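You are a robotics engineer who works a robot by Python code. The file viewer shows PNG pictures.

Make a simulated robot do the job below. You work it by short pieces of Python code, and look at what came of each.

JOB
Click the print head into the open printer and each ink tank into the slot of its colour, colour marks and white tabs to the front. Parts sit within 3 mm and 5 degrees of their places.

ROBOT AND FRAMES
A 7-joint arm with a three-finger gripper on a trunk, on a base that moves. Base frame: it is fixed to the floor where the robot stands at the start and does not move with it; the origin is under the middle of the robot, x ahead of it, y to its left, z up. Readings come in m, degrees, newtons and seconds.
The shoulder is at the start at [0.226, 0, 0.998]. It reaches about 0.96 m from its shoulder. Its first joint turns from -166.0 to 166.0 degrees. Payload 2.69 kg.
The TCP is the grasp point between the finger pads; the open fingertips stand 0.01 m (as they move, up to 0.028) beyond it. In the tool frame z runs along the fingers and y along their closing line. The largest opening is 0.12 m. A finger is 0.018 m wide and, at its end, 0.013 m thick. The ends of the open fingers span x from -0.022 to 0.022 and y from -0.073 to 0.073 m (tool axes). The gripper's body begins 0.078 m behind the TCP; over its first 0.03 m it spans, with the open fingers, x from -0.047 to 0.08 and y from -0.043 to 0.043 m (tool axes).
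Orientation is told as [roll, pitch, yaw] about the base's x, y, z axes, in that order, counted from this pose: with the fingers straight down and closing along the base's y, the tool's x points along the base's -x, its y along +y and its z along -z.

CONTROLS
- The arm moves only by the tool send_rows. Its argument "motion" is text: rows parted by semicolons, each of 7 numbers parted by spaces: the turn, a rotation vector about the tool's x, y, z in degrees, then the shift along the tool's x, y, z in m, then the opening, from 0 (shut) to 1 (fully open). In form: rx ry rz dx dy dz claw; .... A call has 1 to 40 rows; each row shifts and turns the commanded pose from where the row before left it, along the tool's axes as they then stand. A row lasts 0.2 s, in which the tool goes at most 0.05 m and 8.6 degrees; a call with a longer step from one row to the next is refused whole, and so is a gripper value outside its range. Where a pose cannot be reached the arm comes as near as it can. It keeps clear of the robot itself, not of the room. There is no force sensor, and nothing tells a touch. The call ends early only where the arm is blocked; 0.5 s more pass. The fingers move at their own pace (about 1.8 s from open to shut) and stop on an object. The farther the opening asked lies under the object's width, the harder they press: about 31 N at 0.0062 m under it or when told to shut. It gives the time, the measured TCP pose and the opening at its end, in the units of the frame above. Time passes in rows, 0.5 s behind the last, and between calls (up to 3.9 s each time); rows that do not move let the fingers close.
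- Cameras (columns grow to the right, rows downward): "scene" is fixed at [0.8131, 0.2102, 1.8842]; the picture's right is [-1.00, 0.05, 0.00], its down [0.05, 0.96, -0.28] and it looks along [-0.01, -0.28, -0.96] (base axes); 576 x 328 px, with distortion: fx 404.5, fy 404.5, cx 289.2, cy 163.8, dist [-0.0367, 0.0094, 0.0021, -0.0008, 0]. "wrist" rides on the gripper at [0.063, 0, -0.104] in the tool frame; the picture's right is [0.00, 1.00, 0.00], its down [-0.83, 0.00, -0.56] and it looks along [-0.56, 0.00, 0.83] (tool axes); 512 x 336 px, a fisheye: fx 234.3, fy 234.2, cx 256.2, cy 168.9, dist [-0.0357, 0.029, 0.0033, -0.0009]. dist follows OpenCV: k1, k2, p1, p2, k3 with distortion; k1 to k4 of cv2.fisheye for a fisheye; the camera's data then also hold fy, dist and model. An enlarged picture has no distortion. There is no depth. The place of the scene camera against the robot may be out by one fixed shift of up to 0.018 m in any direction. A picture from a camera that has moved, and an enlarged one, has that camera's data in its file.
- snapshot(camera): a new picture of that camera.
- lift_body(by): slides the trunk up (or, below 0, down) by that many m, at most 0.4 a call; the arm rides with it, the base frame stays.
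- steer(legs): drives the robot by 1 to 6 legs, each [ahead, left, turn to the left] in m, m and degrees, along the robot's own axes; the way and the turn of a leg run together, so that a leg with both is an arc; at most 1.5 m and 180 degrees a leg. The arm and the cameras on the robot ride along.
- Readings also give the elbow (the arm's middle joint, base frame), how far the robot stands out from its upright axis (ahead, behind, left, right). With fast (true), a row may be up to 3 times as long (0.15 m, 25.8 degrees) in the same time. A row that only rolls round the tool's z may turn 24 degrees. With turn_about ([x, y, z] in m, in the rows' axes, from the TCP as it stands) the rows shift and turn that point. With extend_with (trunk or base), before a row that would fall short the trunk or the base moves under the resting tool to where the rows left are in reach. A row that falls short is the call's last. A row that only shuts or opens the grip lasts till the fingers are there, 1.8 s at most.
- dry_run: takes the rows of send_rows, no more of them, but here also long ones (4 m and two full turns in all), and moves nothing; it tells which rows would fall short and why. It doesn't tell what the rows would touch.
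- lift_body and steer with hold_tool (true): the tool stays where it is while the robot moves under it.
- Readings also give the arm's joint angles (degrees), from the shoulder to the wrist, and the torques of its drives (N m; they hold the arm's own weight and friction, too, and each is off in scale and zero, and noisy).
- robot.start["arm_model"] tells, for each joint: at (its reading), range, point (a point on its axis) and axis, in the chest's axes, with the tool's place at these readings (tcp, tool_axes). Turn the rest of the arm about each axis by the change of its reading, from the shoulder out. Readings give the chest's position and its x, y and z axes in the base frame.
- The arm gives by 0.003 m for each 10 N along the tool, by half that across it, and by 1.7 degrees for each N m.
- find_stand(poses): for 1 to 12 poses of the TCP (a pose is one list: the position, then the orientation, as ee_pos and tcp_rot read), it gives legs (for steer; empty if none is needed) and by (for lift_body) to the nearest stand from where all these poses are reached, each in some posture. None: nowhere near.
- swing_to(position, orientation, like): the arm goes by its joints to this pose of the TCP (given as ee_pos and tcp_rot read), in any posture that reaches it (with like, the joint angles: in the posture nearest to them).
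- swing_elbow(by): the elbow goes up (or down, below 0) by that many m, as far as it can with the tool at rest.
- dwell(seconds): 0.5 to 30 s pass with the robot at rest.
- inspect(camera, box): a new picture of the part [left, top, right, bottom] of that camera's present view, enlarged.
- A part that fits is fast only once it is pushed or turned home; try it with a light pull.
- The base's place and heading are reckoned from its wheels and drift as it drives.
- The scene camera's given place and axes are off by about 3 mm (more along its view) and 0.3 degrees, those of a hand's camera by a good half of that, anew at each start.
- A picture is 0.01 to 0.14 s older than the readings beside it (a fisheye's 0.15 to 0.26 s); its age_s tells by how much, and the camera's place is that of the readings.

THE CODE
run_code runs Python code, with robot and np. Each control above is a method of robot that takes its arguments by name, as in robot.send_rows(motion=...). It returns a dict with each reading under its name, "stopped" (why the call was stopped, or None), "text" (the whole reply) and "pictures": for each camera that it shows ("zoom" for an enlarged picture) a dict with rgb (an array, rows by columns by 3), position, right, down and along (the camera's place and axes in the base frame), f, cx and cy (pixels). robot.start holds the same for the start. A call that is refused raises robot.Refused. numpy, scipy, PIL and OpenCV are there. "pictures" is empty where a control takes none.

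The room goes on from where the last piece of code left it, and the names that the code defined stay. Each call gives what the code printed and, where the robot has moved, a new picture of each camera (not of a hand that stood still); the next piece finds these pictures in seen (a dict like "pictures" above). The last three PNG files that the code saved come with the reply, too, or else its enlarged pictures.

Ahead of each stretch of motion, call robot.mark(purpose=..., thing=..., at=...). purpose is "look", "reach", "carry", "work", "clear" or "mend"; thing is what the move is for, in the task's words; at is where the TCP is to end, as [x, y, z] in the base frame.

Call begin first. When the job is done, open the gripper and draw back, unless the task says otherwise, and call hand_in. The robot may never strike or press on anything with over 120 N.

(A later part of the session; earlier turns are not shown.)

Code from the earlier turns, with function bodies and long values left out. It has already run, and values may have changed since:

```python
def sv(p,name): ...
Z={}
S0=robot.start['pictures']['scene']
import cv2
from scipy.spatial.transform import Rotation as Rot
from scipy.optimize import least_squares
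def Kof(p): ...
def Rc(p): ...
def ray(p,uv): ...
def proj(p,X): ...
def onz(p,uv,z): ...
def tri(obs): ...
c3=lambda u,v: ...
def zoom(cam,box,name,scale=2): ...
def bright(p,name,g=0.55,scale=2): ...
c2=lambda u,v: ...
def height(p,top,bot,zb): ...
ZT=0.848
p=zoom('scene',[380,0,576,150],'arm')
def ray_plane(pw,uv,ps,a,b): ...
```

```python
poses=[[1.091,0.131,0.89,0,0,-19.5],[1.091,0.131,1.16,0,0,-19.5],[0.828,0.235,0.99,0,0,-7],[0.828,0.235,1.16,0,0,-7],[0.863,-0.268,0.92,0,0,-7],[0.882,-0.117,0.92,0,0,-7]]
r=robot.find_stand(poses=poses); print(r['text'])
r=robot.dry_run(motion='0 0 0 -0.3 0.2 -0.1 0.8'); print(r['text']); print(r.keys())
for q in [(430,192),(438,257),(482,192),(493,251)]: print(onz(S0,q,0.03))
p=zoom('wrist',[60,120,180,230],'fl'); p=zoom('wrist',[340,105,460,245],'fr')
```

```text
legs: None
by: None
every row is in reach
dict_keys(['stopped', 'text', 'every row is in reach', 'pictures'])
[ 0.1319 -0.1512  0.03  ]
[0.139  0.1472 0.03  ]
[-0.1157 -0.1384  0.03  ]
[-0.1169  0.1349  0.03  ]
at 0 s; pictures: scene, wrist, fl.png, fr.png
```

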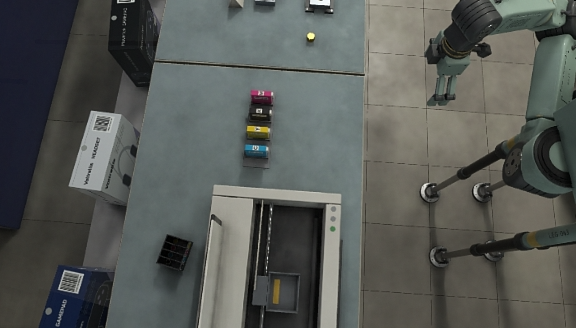

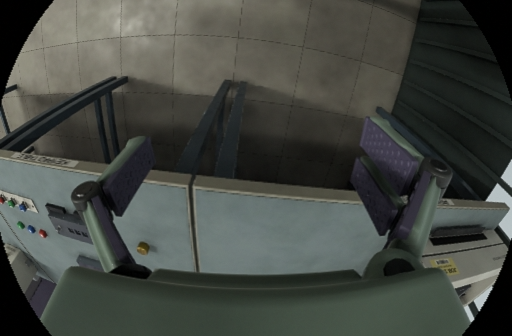

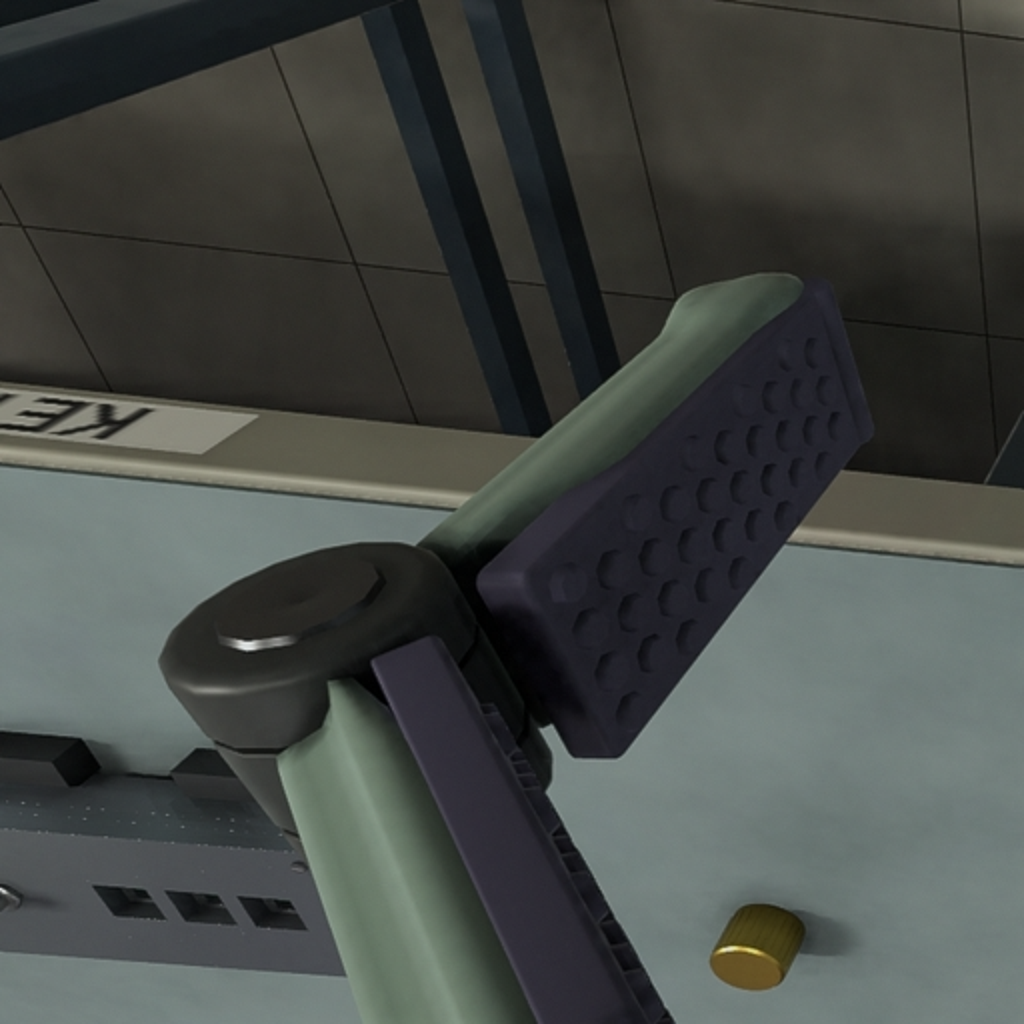

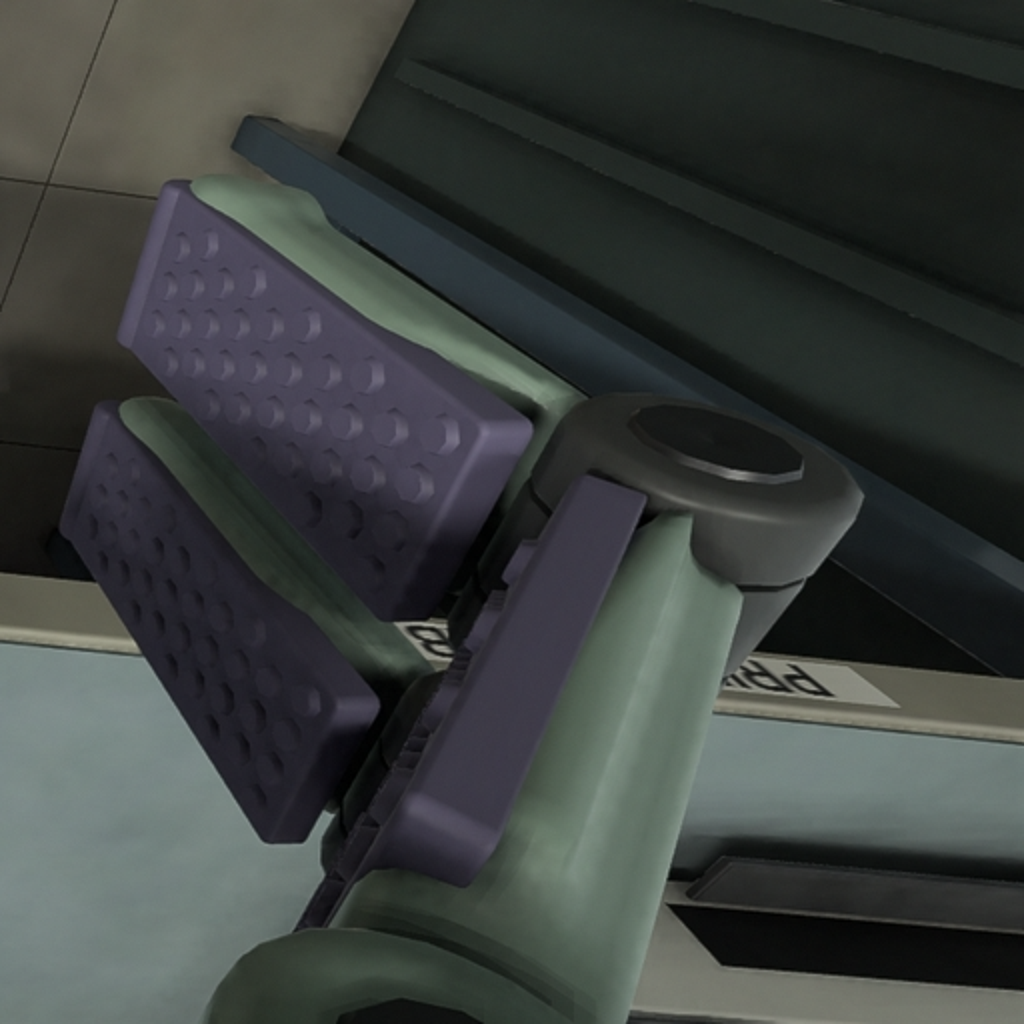

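```python
for sub in ([0],[1],[0,1],[2],[3],[2,3],[0,2],[0,2,4,5],[2,4,5],[2,3,4,5]):
    print(sub,robot.find_stand(poses=[poses[i] for i in sub])['text'].replace('\n',' '))
AM=robot.start['arm_model']; q0=np.array(AM['at']); PT=np.array(AM['point']); AX=np.array(AM['axis']); AX/=np.linalg.norm(AX,axis=1)[:,None]
RNG=np.array(AM['range']); T0=np.array(AM['tcp']); RT0=np.array(AM['tool_axes']).T
R0=np.diag([-1.,1,-1])
def Rtool(rpy): return Rot.from_euler('xyz',rpy,degrees=True).as_matrix()@R0
def fk(q):
    R=np.eye(3);t=np.zeros(3);pts=[]
    for i in range(7):
        pts.append(R@PT[i]+t)
        Ri=Rot.from_rotvec(AX[i]*np.radians(q[i]-q0[i])).as_matrix()
        t=t+R@(PT[i]-Ri@PT[i]); R=R@Ri
    return R@T0+t,R@RT0,np.array(pts)
def iks(P,rpy,chest,n=40,seed=0):
    rs=np.random.RandomState(seed); out=[]; Rd=Rtool(rpy)
    for k in range(n):
        s=rs.uniform(RNG[:,0],RNG[:,1])
        def f(q):
            p,R,_=fk(q); return np.r_[p+chest-P,0.3*Rot.from_matrix(R@Rd.T).as_rotvec()]
        o=least_squares(f,s,bounds=(RNG[:,0],RNG[:,1]),max_nfev=60,x_scale=50)
        if o.cost<1e-7: out.append((o.x,fk(o.x)[2][3]+chest))
    return out
def tool_pt(p,uv,st,y):
    o,d=ray(p,uv); Rt=Rtool(st['tcp_rot']); o=Rt.T@(o-np.array(st['ee_pos'])); d=Rt.T@d
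    return o+d*(y-o[1])/d[1]
st=robot.start
for uv in [(832,288),(875,435),(622,757),(525,580)]: print('L',tool_pt(Z['fl'],c2(*uv),st,-0.06))
for uv in [(165,186),(118,340),(385,620),(483,428),(97,405),(60,528),(265,842),(335,705)]: print('R',tool_pt(Z['fr'],c2(*uv),st,0.06))
```

```text
[0] legs: [[0.3, 0.075, 0.0]] by: 0.0
[1] legs: None by: None
[0, 1] legs: None by: None
[2] legs: [[0.15, 0.0, 0.0]] by: 0.0
[3] legs: [[0.3, 0.075, 0.0]] by: 0.0
[2, 3] legs: [[0.3, 0.075, 0.0]] by: 0.0
[0, 2] legs: [[0.3, 0.075, 0.0]] by: 0.0
[0, 2, 4, 5] legs: [[0.3, 0.075, 0.0]] by: 0.0
[2, 4, 5] legs: [[0.15, 0.0, 0.0]] by: 0.0
[2, 3, 4, 5] legs: [[0.3, 0.075, 0.0]] by: 0.0
L [ 0.0082 -0.06    0.0102]
L [-0.0093 -0.06    0.0101]
L [-0.0071 -0.06   -0.0384]
L [ 0.0102 -0.06   -0.0387]
R [0.0231 0.06   0.0058]
R [0.006  0.06   0.0059]
R [ 0.0079  0.06   -0.041 ]
R [ 0.024   0.06   -0.0408]
R [-0.0022  0.06    0.0062]
R [-0.0193  0.06    0.0061]
R [-0.0171  0.06   -0.0408]
R [-0.0011  0.06   -0.0406]
at 0 s; pictures: scene, wrist
```

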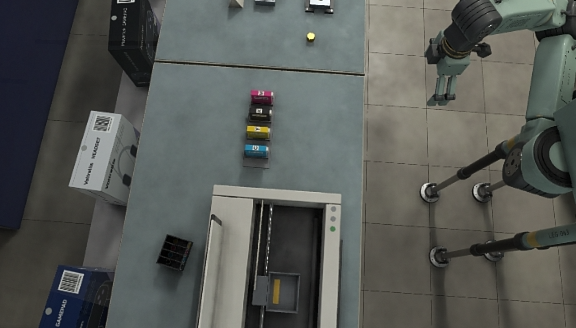

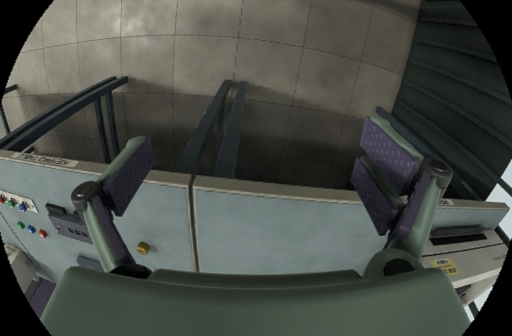

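```python
def ik_near(P,rpy,chest,qs,w=1e-5):
    Rd=Rtool(rpy)
    def f(q):
        p,R,_=fk(q); return np.r_[p+chest-P,0.3*Rot.from_matrix(R@Rd.T).as_rotvec(),w*(q-qs)]
    o=least_squares(f,np.clip(qs,RNG[:,0]+.01,RNG[:,1]-.01),bounds=(RNG[:,0],RNG[:,1]),x_scale=50)
    return o.x,np.linalg.norm(o.fun[:6])
sup=np.array([[0.957+0.123*(y-0.077),y,z] for y in np.linspace(0.077,0.36,30) for z in (1.0,1.04,1.08)])
def segd(a,b,Q):
    t=np.clip((Q-a)@(b-a)/((b-a)@(b-a)),0,1); return np.min(np.linalg.norm(a+t[:,None]*(b-a)-Q,axis=1))
for base in [(0.27,-0.03),(0.28,-0.08)]:
    chest=np.array([0.126+base[0],base[1],0.998]); q=q0.copy()
    way=[[0.4285+base[0],-0.2425+base[1],1.0,0],[0.85,-0.12,1.06,-7],[0.98,-0.04,1.05,-14],[1.09,0.04,1.0,-19.5],[1.091,0.131,0.95,-19.5],[1.091,0.131,0.89,-19.5],[1.08,0.05,1.03,-17],[0.95,-0.03,1.06,-12],[0.828,0.1,1.06,-7],[0.828,0.235,1.05,-7],[0.828,0.235,0.99,-7],[0.83,0.235,1.07,-7],[0.87,-0.2,1.07,-7],[0.87,-0.2,0.92,-7]]
    way=np.array(way)
    for a,b in zip(way[:-1],way[1:]):
        for s in np.linspace(0,1,5)[1:]:
            w=a+(b-a)*s; q,e=ik_near(w[:3],[0,0,w[3]],chest,q)
        pts=fk(q)[2]+chest
        print(b,q.round(0),round(e,4),'elbow',pts[3].round(3),'clear',round(segd(pts[3],pts[5],sup),3))
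    print()
```

```text
[ 0.85 -0.12  1.06 -7.  ] [  81.  119.  -60.  110.  128. -104.   49.] 0.0 elbow [ 0.575 -0.328  1.187] clear 0.311
[  0.98  -0.04   1.05 -14.  ] [  54.  123.  -78.   89.  123. -101.   56.] 0.0 elbow [ 0.699 -0.251  1.199] clear 0.238
[  1.09   0.04   1.   -19.5 ] [  29.  117.  -91.   66.  115. -100.   58.] 0.0 elbow [ 0.794 -0.154  1.16 ] clear 0.169
[  1.091   0.131   0.95  -19.5  ] [ 19. 113. -95.  65. 113. -95.  66.] 0.0 elbow [ 0.821 -0.105  1.138] clear 0.099
[  1.091   0.131   0.89  -19.5  ] [ 21. 109. -97.  70. 111. -90.  68.] 0.0 elbow [ 0.828 -0.117  1.113] clear 0.067
[  1.08   0.05   1.03 -17.  ] [  28.  119.  -90.   64.  117. -102.   56.] 0.0 elbow [ 0.79  -0.146  1.173] clear 0.182
[  0.95  -0.03   1.06 -12.  ] [  57.  122.  -73.   94.  124. -102.   58.] 0.0 elbow [ 0.688 -0.261  1.2  ] clear 0.241
[ 0.828  0.1    1.06  -7.   ] [ 50. 124. -62. 111. 132. -99.  81.] 0.0 elbow [ 0.707 -0.231  1.213] clear 0.251
[ 0.828  0.235  1.05  -7.   ] [ 23. 124. -71. 101. 127. -99.  93.] 0.0 elbow [ 0.778 -0.115  1.208] clear 0.228
[ 0.828  0.235  0.99  -7.   ] [ 24. 120. -76. 108. 123. -93.  96.] 0.0 elbow [ 0.79  -0.123  1.187] clear 0.194
[ 0.83   0.235  1.07  -7.   ] [  22.  124.  -70.   98.  127. -102.   93.] 0.0 elbow [ 0.779 -0.11   1.209] clear 0.234
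[ 0.87 -0.2   1.07 -7.  ] [  79.  110.  -58.  101.  118. -115.   41.] 0.0 elbow [ 0.587 -0.351  1.138] clear 0.368
[ 0.87 -0.2   0.92 -7.  ] [  83.   98.  -70.  116.  106. -104.   43.] 0.0 elbow [ 0.571 -0.379  1.058] clear 0.3

[ 0.85 -0.12  1.06 -7.  ] [  79.  123.  -60.  113.  133. -100.   54.] 0.0 elbow [ 0.594 -0.36   1.209] clear 0.311
[  0.98  -0.04   1.05 -14.  ] [  50.  124.  -78.   91.  125. -100.   62.] 0.0 elbow [ 0.723 -0.282  1.205] clear 0.238
[  1.09   0.04   1.   -19.5 ] [ 24. 118. -92.  66. 116. -99.  63.] 0.0 elbow [ 0.812 -0.18   1.164] clear 0.176
[  1.091   0.131   0.95  -19.5  ] [ 13. 114. -96.  63. 114. -95.  70.] 0.0 elbow [ 0.837 -0.122  1.139] clear 0.104
[  1.091   0.131   0.89  -19.5  ] [ 15. 110. -98.  69. 111. -90.  72.] 0.0 elbow [ 0.844 -0.133  1.114] clear 0.074
[  1.08   0.05   1.03 -17.  ] [  23.  120.  -91.   65.  117. -102.   61.] 0.0 elbow [ 0.808 -0.171  1.176] clear 0.188
[  0.95  -0.03   1.06 -12.  ] [  52.  124.  -73.   95.  126. -101.   65.] 0.0 elbow [ 0.715 -0.29   1.206] clear 0.241
[ 0.828  0.1    1.06  -7.   ] [  40.  124.  -63.  109.  131. -100.   88.] 0.0 elbow [ 0.748 -0.243  1.212] clear 0.248
[ 0.828  0.235  1.05  -7.   ] [ 14. 124. -74.  96. 126. -99.  97.] 0.0 elbow [ 0.8   -0.117  1.206] clear 0.22
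[ 0.828  0.235  0.99  -7.   ] [ 15. 120. -78. 103. 122. -93.  99.] 0.0 elbow [ 0.813 -0.124  1.185] clear 0.186
[ 0.83   0.235  1.07  -7.   ] [  13.  124.  -73.   93.  126. -103.   97.] 0.0 elbow [ 0.799 -0.112  1.207] clear 0.226
[ 0.87 -0.2   1.07 -7.  ] [  76.  109.  -56.  106.  121. -115.   50.] 0.0 elbow [ 0.616 -0.395  1.137] clear 0.368
[ 0.87 -0.2   0.92 -7.  ] [  79.   97.  -68.  121.  108. -104.   53.] 0.0 elbow [ 0.603 -0.423  1.056] clear 0.3
at 0 s; pictures: none, as the robot has not moved
```

```python
for base in [(0.27,-0.03),(0.275,-0.08),(0.27,-0.12),(0.265,-0.16)]:
  for zc in (0.998,1.034):
    chest=np.array([0.126+base[0],base[1],zc]); res=[]
    for q2 in (90,100,110,118,123):
        Rd=Rtool([0,0,-19.5]); P=np.array([1.091,0.131,0.895])
        def f(q):
            p,R,_=fk(q); return np.r_[p+chest-P,0.3*Rot.from_matrix(R@Rd.T).as_rotvec(),0.001*(q[1]-q2)]
        o=least_squares(f,np.array([21,109,-97,70,111,-90,68.]),bounds=(RNG[:,0],RNG[:,1]),x_scale=50)
        pts=fk(o.x)[2]+chest; res.append((q2,round(float(pts[3][2]),3),round(float(segd(pts[3],pts[5],sup)),3)))
    print(base,zc,res)
```

```text
(0.27, -0.03) 0.998 [(90, 1.011, 0.056), (100, 1.065, 0.062), (110, 1.117, 0.069), (118, 1.156, 0.075), (123, 1.18, 0.078)]
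(0.27, -0.03) 1.034 [(90, 1.043, 0.061), (100, 1.097, 0.069), (110, 1.15, 0.078), (118, 1.189, 0.084), (123, 1.213, 0.088)]
(0.275, -0.08) 0.998 [(90, 1.011, 0.062), (100, 1.064, 0.068), (110, 1.116, 0.074), (118, 1.155, 0.078), (123, 1.178, 0.081)]
(0.275, -0.08) 1.034 [(90, 1.043, 0.067), (100, 1.097, 0.075), (110, 1.149, 0.082), (118, 1.188, 0.087), (123, 1.211, 0.09)]
(0.27, -0.12) 0.998 [(90, 1.012, 0.061), (100, 1.064, 0.068), (110, 1.114, 0.073), (118, 1.152, 0.077), (123, 1.175, 0.079)]
(0.27, -0.12) 1.034 [(90, 1.044, 0.067), (100, 1.096, 0.075), (110, 1.147, 0.081), (118, 1.186, 0.086), (123, 1.208, 0.088)]
(0.265, -0.16) 0.998 [(90, 1.014, 0.057), (100, 1.064, 0.065), (110, 1.112, 0.07), (118, 1.148, 0.073), (123, 1.17, 0.074)]
(0.265, -0.16) 1.034 [(90, 1.045, 0.064), (100, 1.096, 0.072), (110, 1.145, 0.079), (118, 1.182, 0.082), (123, 1.198, 0.083)]
at 0 s; pictures: none, as the robot has not moved
```

```python
robot.mark(purpose='reach',thing='print head',at=[1.091,0.131,0.9])
r=robot.lift_body(by=0.035); print(r['text'])
r=robot.steer(legs=[[0.275,-0.06,0]]); print(r['text']); last=r
```

```text
t: 1.0
ee_pos: [0.4288, -0.2428, 1.0343]
tcp_rot: [-0.1, 0.0, 0.0]
gripper_width: 0.1202
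joint angles: [111.1, 97.6, -52.0, 124.9, 120.4, -115.2, 23.3]
joint torques: [-0.02, 14.52, 9.86, -3.71, 0.21, 0.13, 0.14]
elbow: [0.1236, -0.3409, 1.1014]
trunk travel left (down, up): [-0.61, 0.003]
robot x, y, heading: [-0.0013, 0.0011, 0.2]
stands out: [0.477, 0.306, 0.306, 0.412]
chest position: [0.1263, 0.0, 1.0316]
chest axes: [[1.0, 0.0, -0.0001], [0.0, 1.0, 0.0001], [0.0001, -0.0001, 1.0]]
t: 3.3
ee_pos: [0.7032, -0.3021, 1.0357]
tcp_rot: [-0.1, 0.0, 0.1]
gripper_width: 0.1202
joint angles: [111.1, 97.6, -51.9, 124.8, 120.4, -115.2, 23.3]
joint torques: [0.34, 13.65, 9.64, -3.74, 0.1, 0.26, 0.14]
elbow: [0.3971, -0.3978, 1.0988]
trunk travel left (down, up): [-0.609, 0.004]
robot x, y, heading: [0.2749, -0.0601, 0.3]
stands out: [0.478, 0.306, 0.306, 0.412]
chest position: [0.4005, -0.0596, 1.031]
chest axes: [[1.0, 0.0012, -0.0002], [-0.0012, 1.0, 0.0001], [0.0002, -0.0001, 1.0]]
at 3 s; pictures: scene, wrist
```

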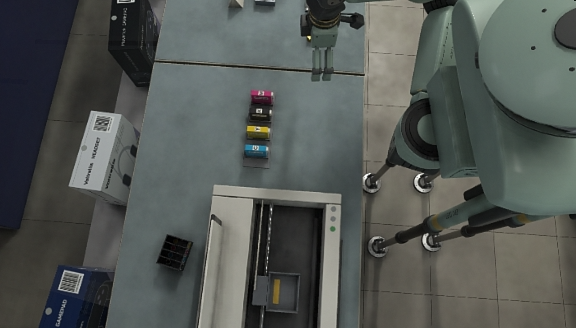

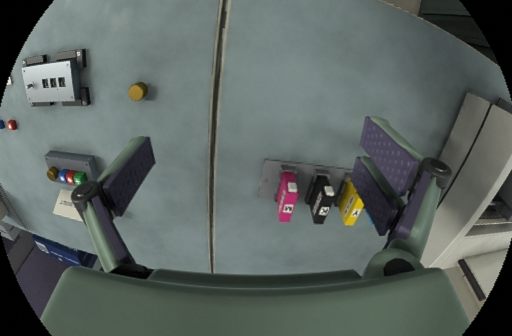

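```python
ST={}
def wz(box,name,scale=2,g=None):
    p=zoom('wrist',box,name,scale); ST[name]={'ee_pos':list(last['ee_pos']),'tcp_rot':list(last['tcp_rot'])}
    if g: bright(p,name,g,scale)
    return p
wz([255,145,375,235],'w1t'); wz([430,85,512,300],'w1p')
p=zoom('scene',[290,0,370,90],'s1g')
```

```text
at 3 s; pictures: w1t.png, w1p.png, s1g.png
```

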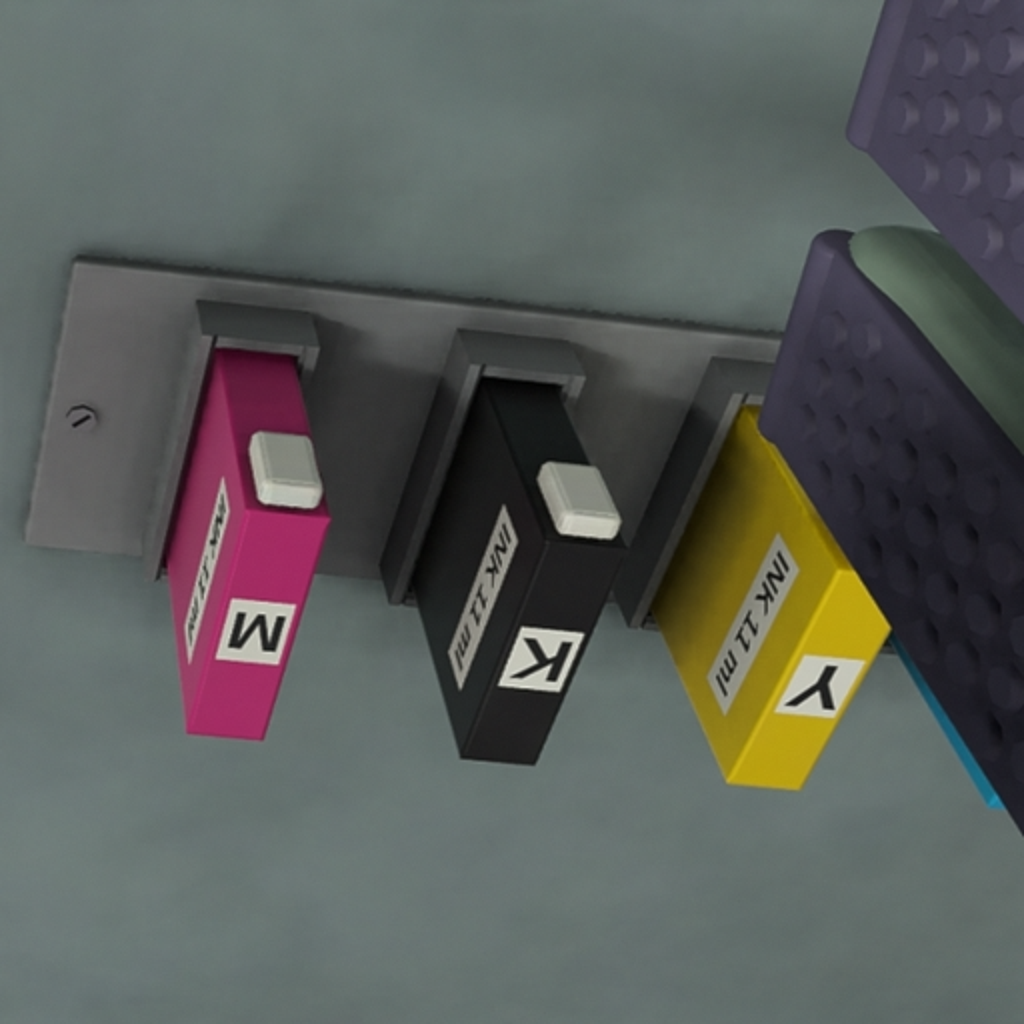

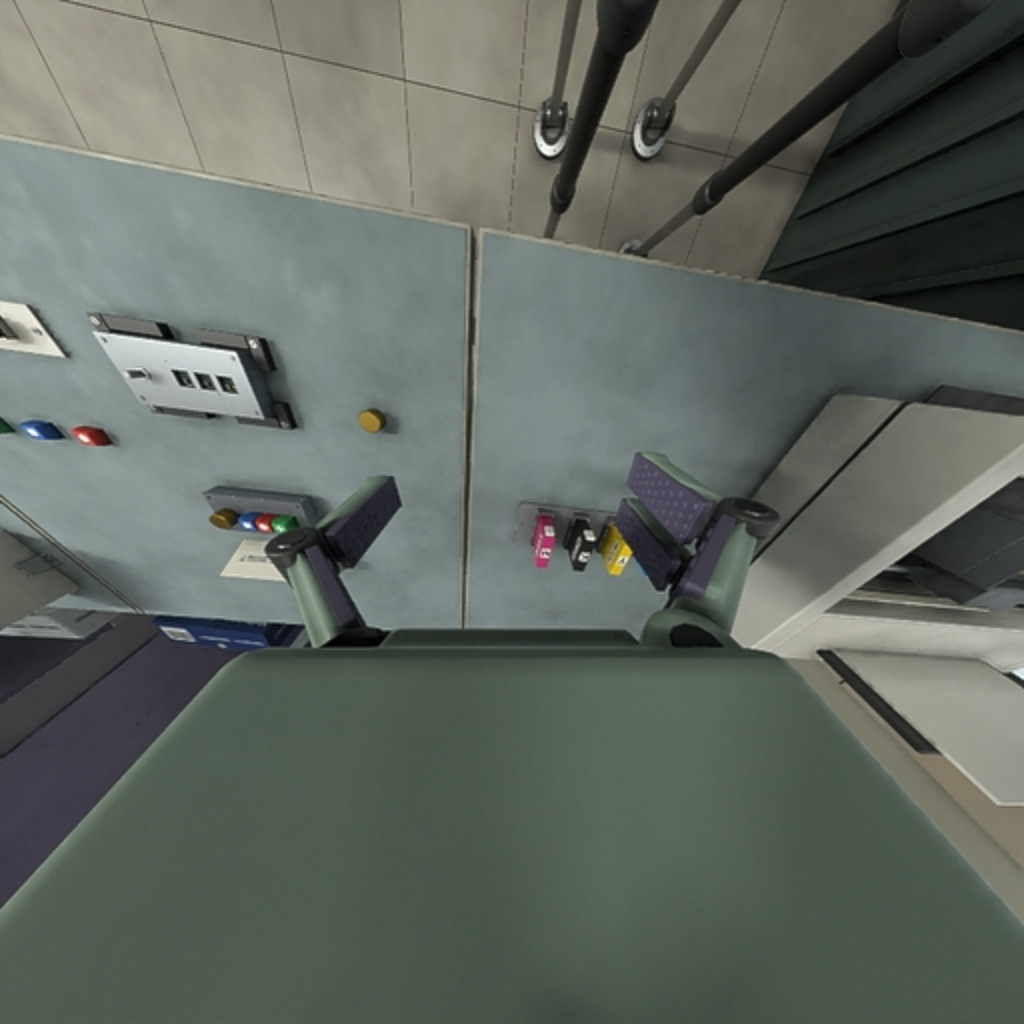

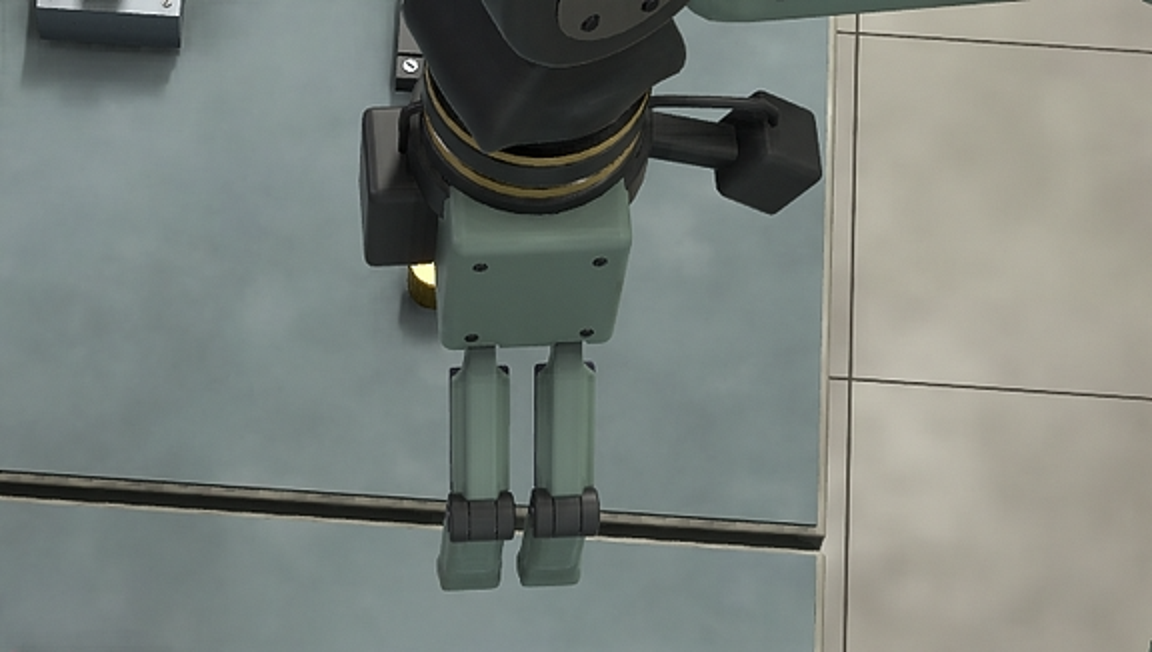

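```python
print('support top',tri([(Z['w1p'],c2(938,751)),(Z['lid'],c2(405,281))]))
print('support base',tri([(Z['w1p'],c2(830,650)),(Z['lid'],c2(468,338))]))
print('paper top',tri([(Z['w1p'],c2(1000,803)),(Z['lid'],c2(398,324))]))
pairs={'M':[((246,504),(746,97)),((329,516),(742,170)),((264,740),(439,149)),((187,735),(444,76))],
       'K':[((545,538),(721,365)),((627,546),(715,440)),((536,765),(410,419)),((461,758),(417,345))]}
for n,pp in pairs.items():
    for a,b in pp: print(n,tri([(Z['w1t'],c2(*a)),(Z['t6a'],c2(*b))]))
print('rack corner',tri([(Z['w1t'],c2(77,260)),(Z['t6a'],c2(819,102))]))
print('knob',tri([(Z['w1p'],c2(371,420)),(S0,c3(932,108))]))
# scene check on the gripper
Rt=Rtool(last['tcp_rot']); P=np.array(last['ee_pos'])
for t in ([0.022,0.073,0.01],[-0.022,0.073,0.01],[0.063,0,-0.104],[0.08,0,-0.12]): print(t,proj(Z['s1g'],P+Rt@np.array(t))*2+.5)
```

```text
support top (array([0.9489, 0.0826, 1.0816]), [0.0093, 0.0093])
support base (array([0.9484, 0.0833, 0.9921]), [0.0084, 0.0084])
paper top (array([0.949 , 0.0948, 1.1105]), [0.005, 0.005])
M (array([ 0.8326, -0.2657,  0.912 ]), [0.0055, 0.0055])
M (array([ 0.8339, -0.2515,  0.9133]), [0.0052, 0.0052])
M (array([ 0.8869, -0.2579,  0.9137]), [0.0049, 0.0049])
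M (array([ 0.8859, -0.2721,  0.9132]), [0.0048, 0.0048])
K (array([ 0.8383, -0.2147,  0.9142]), [0.0056, 0.0056])
K (array([ 0.8397, -0.2007,  0.9147]), [0.0057, 0.0057])
K (array([ 0.8924, -0.207 ,  0.915 ]), [0.0053, 0.0053])
K (array([ 0.8911, -0.2209,  0.9144]), [0.0051, 0.0051])
rack corner (array([ 0.8203, -0.2926,  0.854 ]), [0.0057, 0.0057])
knob (array([ 0.7127, -0.4814,  0.8322]), [0.0053, 0.0053])
[0.022, 0.073, 0.01] [[614.7352 599.7729]]
[-0.022, 0.073, 0.01] [[481.2516 606.2024]]
[0.063, 0, -0.104] [[773.6047 192.3224]]
[0.08, 0, -0.12] [[840.4112 156.6353]]
at 3 s; pictures: none, as the robot has not moved
```

```python
from scipy.interpolate import PchipInterpolator
CMD={'p':np.array(last['ee_pos']),'R':Rtool(last['tcp_rot']),'g':1.0}
def plan(way,vmax=0.04,g=None,tail=0,nmin=2,gspan=(0,1)):
    # way: list of [x,y,z,yaw] or [x,y,z,roll,pitch,yaw]; smooth path from the commanded pose
    e0=Rot.from_matrix(CMD['R']@R0.T).as_euler('xyz',degrees=True)
    W=[np.r_[CMD['p'],e0]]+[np.array(w if len(w)==6 else [w[0],w[1],w[2],0,0,w[3]],float) for w in way]
    W=np.array(W); d=np.maximum(np.linalg.norm(np.diff(W[:,:3],axis=0),axis=1),1e-4+np.abs(np.diff(W[:,3:],axis=0)).max(1)*vmax/7)
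    s=np.r_[0,np.cumsum(d)]; F=PchipInterpolator(s,W) if len(W)>2 else (lambda t:W[0]+np.outer(np.atleast_1d(t)/s[-1],W[1]-W[0]))
    ss=np.linspace(0,s[-1],400); X=F(ss)
    dl=np.maximum(np.linalg.norm(np.diff(X[:,:3],axis=0),axis=1),1e-9+np.abs(np.diff(X[:,3:],axis=0)).max(1)*vmax/7); L=np.r_[0,np.cumsum(dl)]
    n=nmin
    while True:
        k=np.arange(n); v=np.minimum(1,np.minimum((k+1)/2.5,(n-k)/3.0))
        if L[-1]*v.max()/v.sum()<=vmax: break
        n+=1
    X=F(np.interp(np.cumsum(v)/v.sum()*L[-1],L,ss))
    g0=CMD['g']; g1=g0 if g is None else g
    fr=np.clip(((np.arange(n)+1)/n-gspan[0])/max(gspan[1]-gspan[0],1e-6),0,1)
    return [(x[:3],Rtool(x[3:]),g0+(g1-g0)*f) for x,f in zip(X,fr)]+[(X[-1][:3],Rtool(X[-1][3:]),g1)]*tail
def rows_of(seq):
    p,R=CMD['p'],CMD['R']; out=[]
    for p2,R2,g in seq:
        rv=np.degrees(Rot.from_matrix(R.T@R2).as_rotvec()); d=R.T@(p2-p)
        out.append('%.3f %.3f %.3f %.5f %.5f %.5f %.4f'%(*rv,*d,g)); p,R=p2,R2
    return '; '.join(out)
def show(r):
    print({k:r[k] for k in('t','ee_pos','tcp_rot','gripper_width','joint angles','joint torques','elbow','chest position','stopped')})
def send(seq,dry=True):
    global last
    m=rows_of(seq)
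    if dry:
        t=robot.dry_run(motion=m)['text']
        if 'every row is in reach' not in t: print('DRY:',t); return None
    r=robot.send_rows(motion=m); last=r
    CMD.update(p=np.array(seq[-1][0]),R=seq[-1][1],g=seq[-1][2])
    show(r); print('rows',len(seq),'err mm',((np.array(r['ee_pos'])-CMD['p'])*1000).round(1))
    extra=[l for l in r['text'].split('\n') if l.split(':')[0] not in r]; 
    if extra: print(extra)
    return r
robot.mark(purpose='reach',thing='print head',at=[1.08,0.134,0.9])
r=send(plan([[0.86,-0.07,1.06,-7]],g=0.82))
```

```text
{'t': 6.0, 'ee_pos': [0.8605, -0.0703, 1.0603], 'tcp_rot': [0.1, 0.1, -7.2], 'gripper_width': 0.0981, 'joint angles': [69.1, 115.9, -62.0, 114.9, 126.0, -101.4, 63.3], 'joint torques': [0.05, 13.17, 10.07, -4.84, 0.06, 0.29, 0.19], 'elbow': [0.6428, -0.3435, 1.2048], 'chest position': [0.4009, -0.0595, 1.031], 'stopped': None}
rows 9 err mm [ 0.5 -0.3  0.3]
at 6 s; pictures: scene, wrist
```

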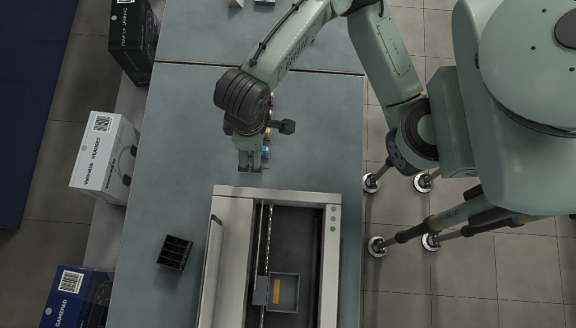

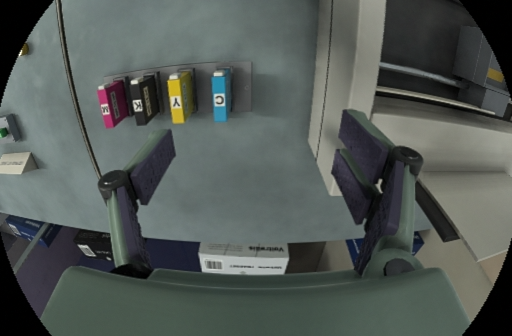

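```python
wz([160,55,260,130],'w2a'); wz([90,60,170,135],'w2b'); p=wz([452,20,505,100],'w2c',g=0.7); print({a:b for a,b in p.items() if a!='rgb'})
```

```text
{'position': array([ 0.7978, -0.0619,  1.1642]), 'right': array([0.1202, 0.9927, 0.0016]), 'down': array([ 0.8259, -0.1009,  0.5548]), 'along': array([ 0.5509, -0.0654, -0.832 ]), 'f': 295.7, 'cx': -122.2, 'cy': 633.9, 'age_s': 0.156}
at 6 s; pictures: w2a.png, w2b.png, w2c.png
```

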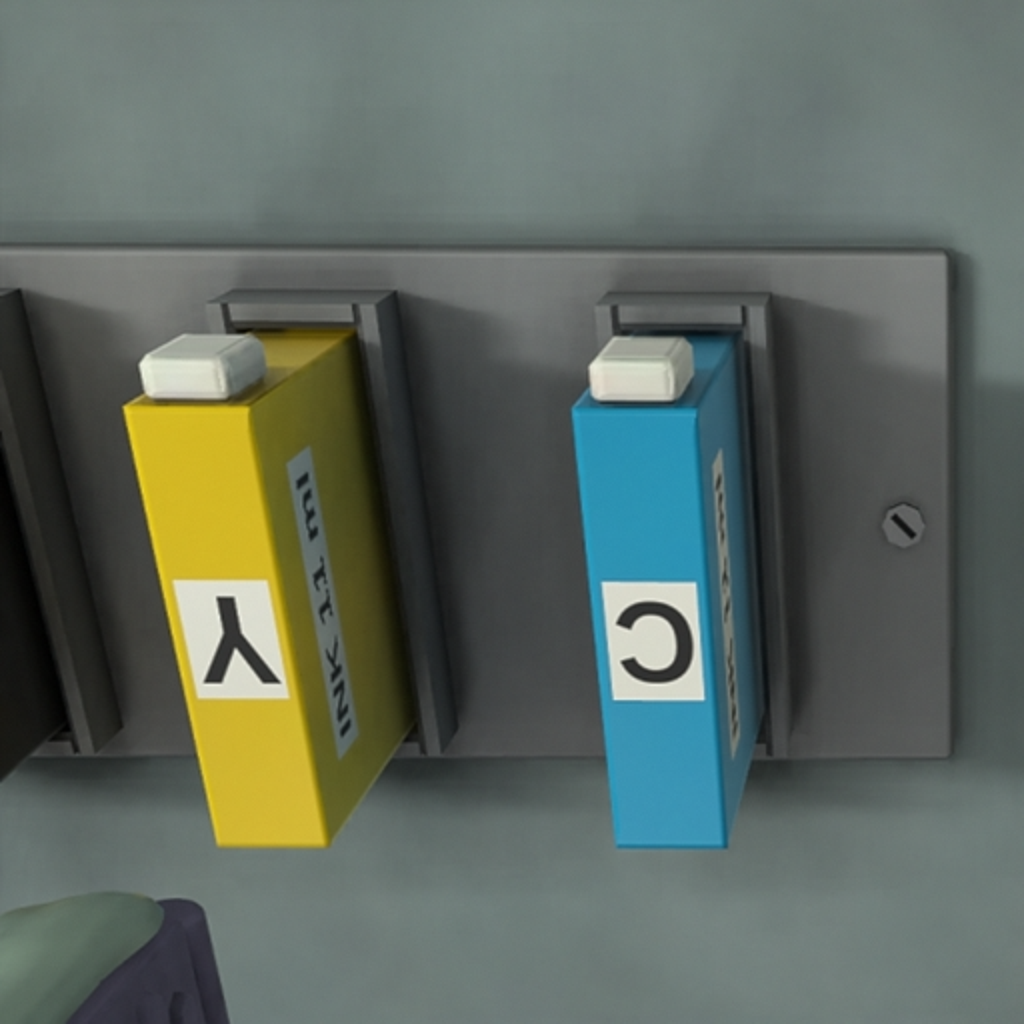

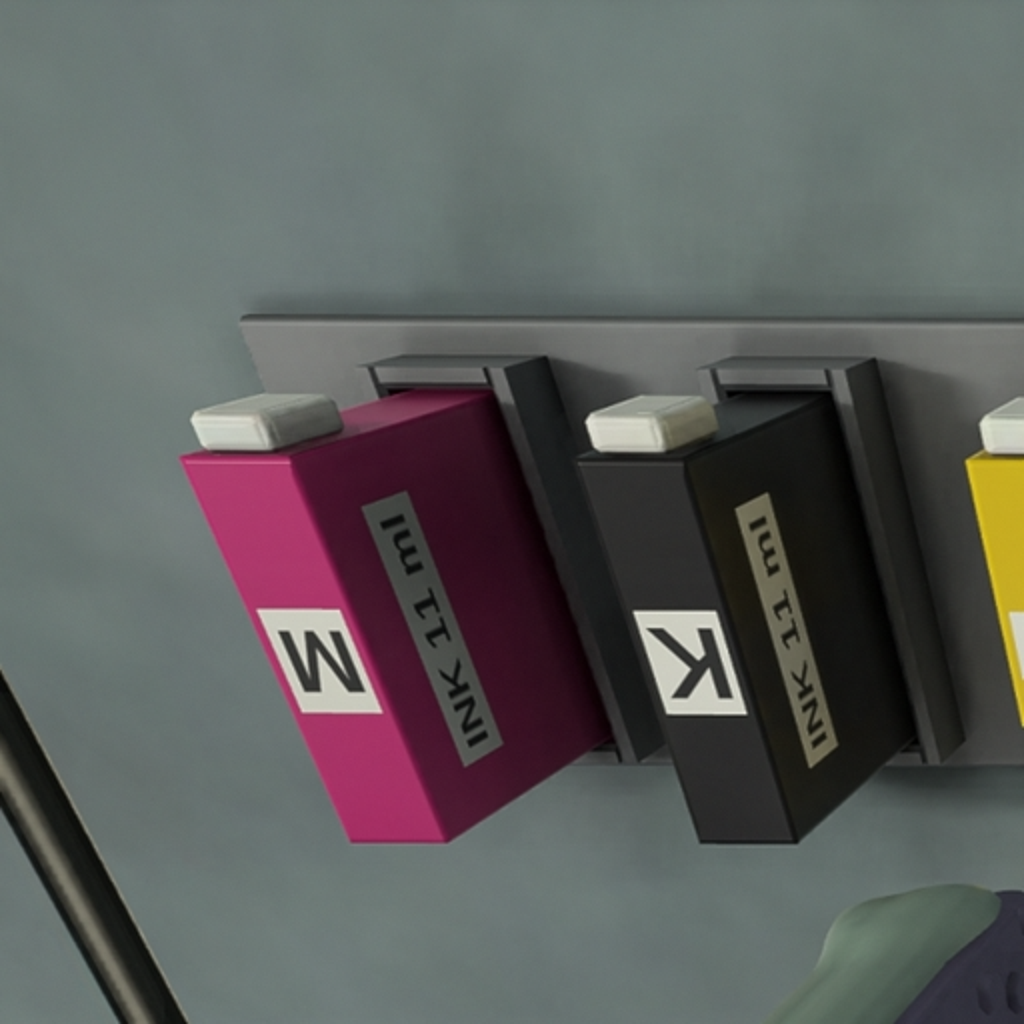

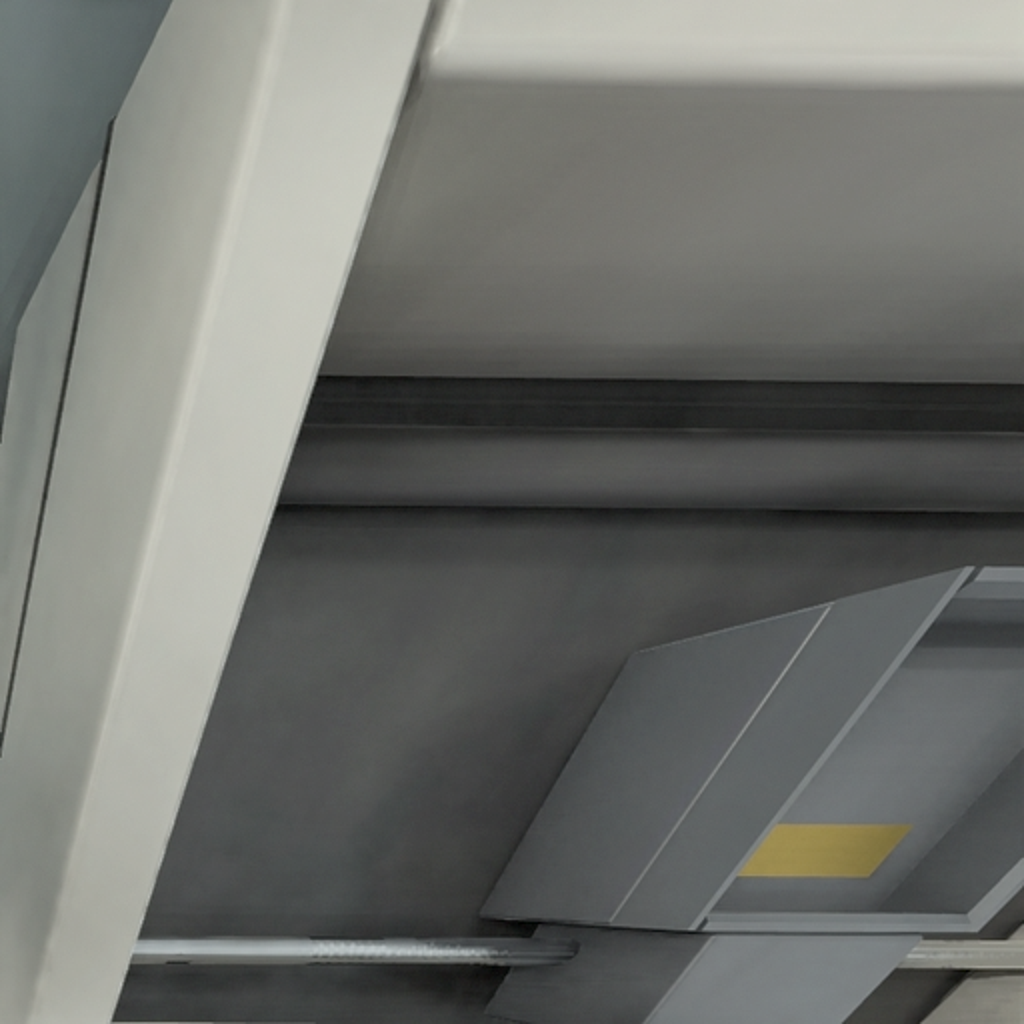

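```python
p=wz([476,36,506,92],'w2d',g=0.7); print({a:b for a,b in p.items() if a!='rgb'})
```

```text
{'position': array([ 0.7978, -0.0619,  1.1642]), 'right': array([0.1202, 0.9927, 0.0016]), 'down': array([ 0.8259, -0.1009,  0.5548]), 'along': array([ 0.5509, -0.0654, -0.832 ]), 'f': 313.7, 'cx': -160.9, 'cy': 672.6, 'age_s': 0.156}
at 6 s; pictures: w2d.png
```

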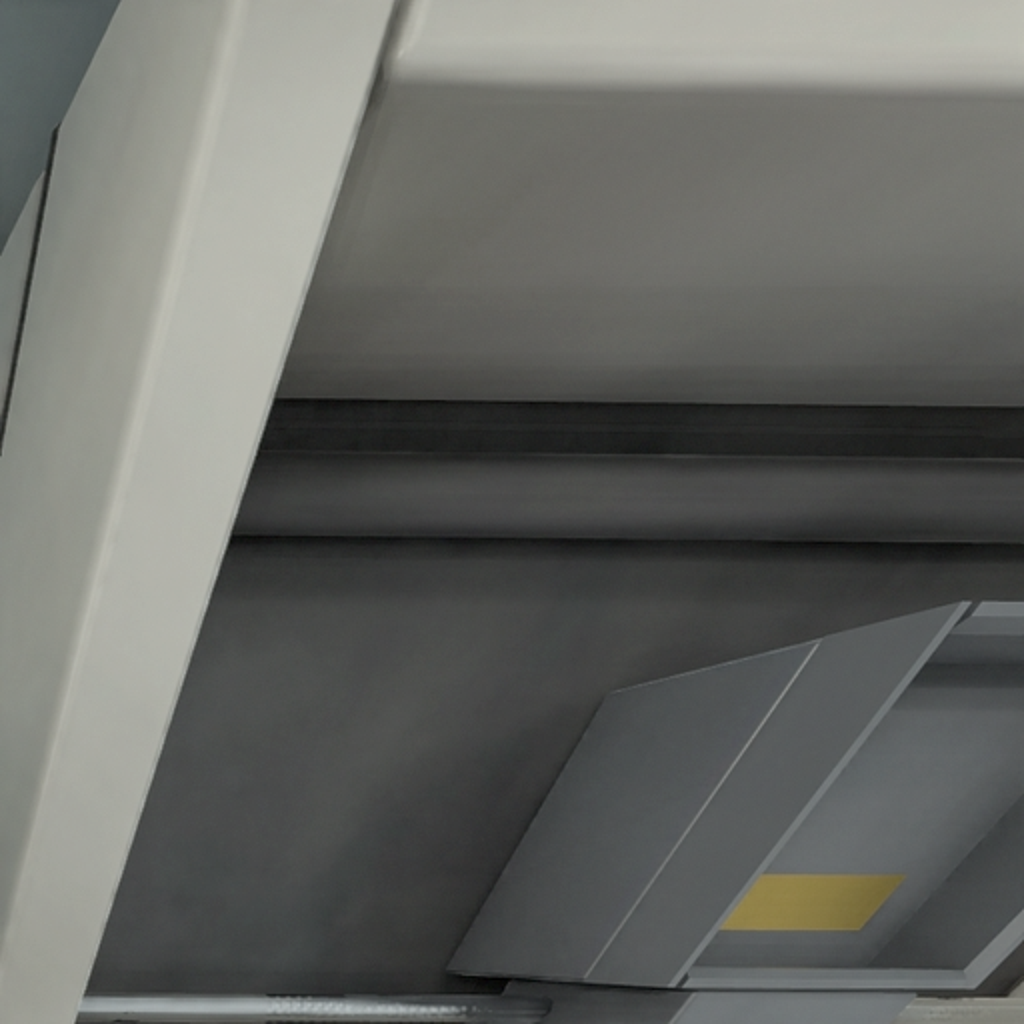

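```python
OBS=[]  # (point name, picture name, uv in zoom px)
def refine(pic,uv2,win=4):
    g=cv2.cvtColor(Z[pic]['rgb'].astype(np.uint8),cv2.COLOR_RGB2GRAY) if False else Z[pic]['rgb'].astype(np.float32).min(2)
    c=np.array([[c2(*uv2)]],np.float32); c0=c.copy()
    cv2.cornerSubPix(np.ascontiguousarray(g),c,(win,win),(-1,-1),(3,40,0.01))
    return (c if np.linalg.norm(c-c0)<1.5 else c0).ravel().astype(float)
def ob(pic,d,ref=False):
    for n,uv in d.items():
        OBS[:]=[o for o in OBS if not(o[0]==n and o[1]==pic)]
        OBS.append((n,pic,refine(pic,uv) if ref else np.array(c2(*uv))))
# corners: f/b = front/back, r/l = right(-y)/left(+y); lower case l-prefix = label
ob('t6a',{'M_fr':(746,97),'M_fl':(742,170),'M_bl':(439,149),'M_br':(444,76),'K_fr':(721,365),'K_fl':(715,440),'K_bl':(410,419),'K_br':(417,345),'rack_fr':(819,102)})
ob('t6b',{'Y_fr':(725,70),'Y_fl':(722,140),'Y_bl':(441,121),'Y_br':(447,52),'C_fr':(701,324),'C_fl':(698,396),'C_bl':(413,376),'C_br':(420,306),'rack_fl':(744,628),'rack_bl':(383,603),'screw':(564,579)})
ob('t6a',{'lM_fr':(636,96),'lM_fl':(631,155),'lM_bl':(549,150),'lM_br':(554,91),'lK_fr':(609,364),'lK_fl':(603,425),'lK_bl':(521,419),'lK_br':(527,359)},True)
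ob('t6b',{'lY_fr':(622,70),'lY_fl':(617,126),'lY_bl':(542,121),'lY_br':(547,65),'lC_fr':(597,325),'lC_fl':(592,382),'lC_bl':(516,377),'lC_br':(521,320)},True)
ob('w1t',{'M_fr':(246,504),'M_fl':(329,516),'M_bl':(264,740),'M_br':(187,735),'K_fr':(545,538),'K_fl':(627,546),'K_bl':(536,765),'K_br':(461,758),'rack_fr':(77,260),'Y_fr':(838,570),'Y_bl':(801,789),'Y_br':(727,783)})
ob('w1t',{'lM_fr':(232,599),'lM_fl':(296,604),'lM_bl':(279,665),'lM_br':(216,659),'lK_fr':(521,626),'lK_fl':(584,633),'lK_bl':(560,692),'lK_br':(498,686),'lY_fr':(803,655),'lY_fl':(865,660),'lY_bl':(835,717),'lY_br':(775,712)},True)
ob('w2b',{'M_fr':(182,458),'M_fl':(291,458),'M_bl':(447,842),'M_br':(350,842),'K_fr':(579,459),'K_fl':(687,460),'K_bl':(797,843),'K_br':(699,843),'rack_fr':(241,319)})
ob('w2b',{'lM_fr':(257,609),'lM_fl':(339,609),'lM_bl':(382,713),'lM_br':(302,713),'lK_fr':(633,610),'lK_fl':(716,611),'lK_bl':(747,715),'lK_br':(666,715)},True)
ob('w2a',{'Y_fr':(124,406),'Y_fl':(248,406),'Y_bl':(330,847),'Y_br':(217,846),'C_fr':(573,407),'C_fl':(697,408),'C_bl':(728,848),'C_br':(617,848),'rack_fl':(947,252),'rack_bl':(950,757),'screw':(904,525)})
ob('w2a',{'lY_fr':(173,580),'lY_fl':(266,580),'lY_bl':(289,698),'lY_br':(198,698),'lC_fr':(602,582),'lC_fl':(696,583),'lC_bl':(704,701),'lC_br':(613,700)},True)
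ob('c6',{'strip_fl':(554,458),'strip_bl':(488,453),'strip_fr':(576,172),'strip_br':(510,167)},True)
ob('c6',{'car_fr':(814,103),'car_br':(446,76),'car_bl':(408,544),'car_fl':(784,571)})
ob('w2d',{'strip_fl':(906,875),'strip_bl':(862,930)},True)
ob('w2d',{'car_fr':(962,602),'car_br':(669,986),'car_bl':(975,990)})
WPOS=np.array([0.063,0,-0.104])
def pose_key(p): return tuple(np.round(p['position'],4))
def is_scene(p): return abs(p['position'][2]-1.8842)<1e-3
CAL={'w':np.zeros(6),'s':np.zeros(6),'v':{}}
def corr(p,cal=None,view=True):
    cal=cal or CAL; q=dict(p); R=Rc(p)
    x=cal['s'] if is_scene(p) else cal['w']+(cal['v'].get(pose_key(p),0) if view else 0)
    q['position']=np.array(p['position'])+R@x[:3]; R2=R@Rot.from_rotvec(x[3:]).as_matrix()
    q['right'],q['down'],q['along']=R2.T; return q
EXTRA=[]  # extra residual functions f(cal,PTS)
def bundle(verbose=True):
    global PTS
    cnt={}
    for n,pic,uv in OBS: cnt.setdefault(n,set()).add(pose_key(Z[pic]))
    names=[n for n in cnt if len(cnt[n])>1]; O=[o for o in OBS if o[0] in names]
    views=sorted({pose_key(Z[o[1]]) for o in O if not is_scene(Z[o[1]])})
    X0=np.array([tri([(corr(Z[pic]),uv) for m,pic,uv in O if m==n])[0] for n in names]); idx={n:i for i,n in enumerate(names)}
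    pics={}
    for n,pic,uv in O: pics.setdefault(pic,[]).append((idx[n],uv))
    nv=len(views); d=np.radians(1)
    def unpack(x): return {'w':x[:6],'s':x[6:12],'v':{k:x[12+6*i:18+6*i] for i,k in enumerate(views)}},x[12+6*nv:].reshape(-1,3)
    def f(x):
        cal,X=unpack(x); r=[]
        for pic,l in pics.items():
            r.append(((proj(corr(Z[pic],cal),X[[a for a,b in l]])-np.array([b for a,b in l]))/0.6).ravel())
        r+= [cal['w']/np.array([.0015]*3+[.18*d]*3),cal['s']/np.array([.012]*3+[.3*d]*3)]+[v/np.array([.0003]*3+[.06*d]*3) for v in cal['v'].values()]
        r+=[np.atleast_1d(e(cal,dict(zip(names,X)))) for e in EXTRA]
        return np.concatenate(r)
    x0=np.r_[CAL['w'],CAL['s'],np.concatenate([CAL['v'].get(k,np.zeros(6)) for k in views]),X0.ravel()]
    o=least_squares(f,x0,x_scale=0.001,loss='soft_l1',f_scale=2.0,max_nfev=40)
    cal,X=unpack(o.x); CAL.update(cal); PTS=dict(zip(names,X))
    if verbose:
        pr=lambda v:(np.round(v[:3]*1000,2),np.round(np.degrees(v[3:]),3))
        print('wrist',pr(cal['w']),'scene',pr(cal['s']),'scene shift base',Rc(S0)@cal['s'][:3])
        for k,v in cal['v'].items(): print(' view',k[0],k[1],k[2],pr(v))
        for pic,l in pics.items():
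            e=np.linalg.norm(proj(corr(Z[pic]),X[[a for a,b in l]])-np.array([b for a,b in l]),axis=1); print(' ',pic,'rms %.2f max %.2f'%(np.sqrt((e**2).mean()),e.max()),names[l[e.argmax()][0]])
bundle()
def rect(pre):
    C=np.array([PTS[pre+'_'+k] for k in('fr','fl','bl','br')]); ax=(C[2]+C[3]-C[0]-C[1])/2; ay=(C[1]+C[2]-C[0]-C[3])/2
    return C.mean(0),round(np.linalg.norm(ax),4),round(np.linalg.norm(ay),4),round(np.degrees(np.arctan2(ax[1],ax[0])),2),round(np.degrees(np.arctan2(-ay[0],ay[1])),2)
for n in 'MKYC': print(n,rect(n),rect('l'+n))
for n in PTS:
    if n[:3] in('rac','str','car','scr'): print(n,PTS[n])
```

```text
wrist (array([-0.78, -0.62, 11.81]), array([-0.046,  0.174, -0.209])) scene (array([ 8.93,  2.19, 16.08]), array([-0.102, -0.022, -0.057])) scene shift base [-0.009  -0.0019 -0.0161]
 view 0.6408 -0.3027 1.1391 (array([-0.05, -0.17, -0.15]), array([ 0.023, -0.004, -0.068]))
 view 0.7978 -0.0619 1.1642 (array([0.02, 0.14, 0.29]), array([-0.029,  0.023,  0.041]))
  t6a rms 0.64 max 1.56 M_fl
  t6b rms 1.08 max 4.42 Y_fl
  w1t rms 0.35 max 1.16 M_fr
  w2b rms 0.45 max 1.03 M_fr
  w2a rms 0.33 max 0.84 Y_fl
  c6 rms 0.34 max 0.47 car_fr
  w2d rms 0.38 max 0.44 car_bl
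M (array([ 0.8539, -0.2596,  0.9104]), np.float64(0.0517), np.float64(0.0139), np.float64(-6.71), np.float64(-6.47)) (array([ 0.8539, -0.2595,  0.9109]), np.float64(0.014), np.float64(0.0113), np.float64(-6.96), np.float64(-6.84))
K (array([ 0.86  , -0.2099,  0.9101]), np.float64(0.0515), np.float64(0.0139), np.float64(-6.91), np.float64(-6.75)) (array([ 0.86  , -0.2099,  0.9107]), np.float64(0.014), np.float64(0.0112), np.float64(-7.14), np.float64(-6.76))
Y (array([ 0.8652, -0.1586,  0.9148]), np.float64(0.0545), np.float64(0.0195), np.float64(-10.24), np.float64(-0.55)) (array([ 0.866 , -0.1603,  0.9106]), np.float64(0.0139), np.float64(0.0111), np.float64(-6.77), np.float64(-6.93))
C (array([ 0.8718, -0.1104,  0.911 ]), np.float64(0.0521), np.float64(0.0141), np.float64(-7.05), np.float64(-5.43)) (array([ 0.8723, -0.1109,  0.9095]), np.float64(0.014), np.float64(0.0111), np.float64(-6.85), np.float64(-6.52))
rack_fr [ 0.8155 -0.2892  0.8537]
rack_fl [ 0.842  -0.0725  0.8515]
rack_bl [ 0.911  -0.0809  0.8516]
screw [ 0.8758 -0.083   0.8543]
strip_fl [0.8303 0.258  0.9493]
strip_bl [0.8423 0.2561 0.9506]
car_fr [0.7801 0.1982 0.9676]
car_br [0.8467 0.1901 0.968 ]
car_bl [0.8566 0.2701 0.9678]
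at 6 s; pictures: none, as the robot has not moved
```

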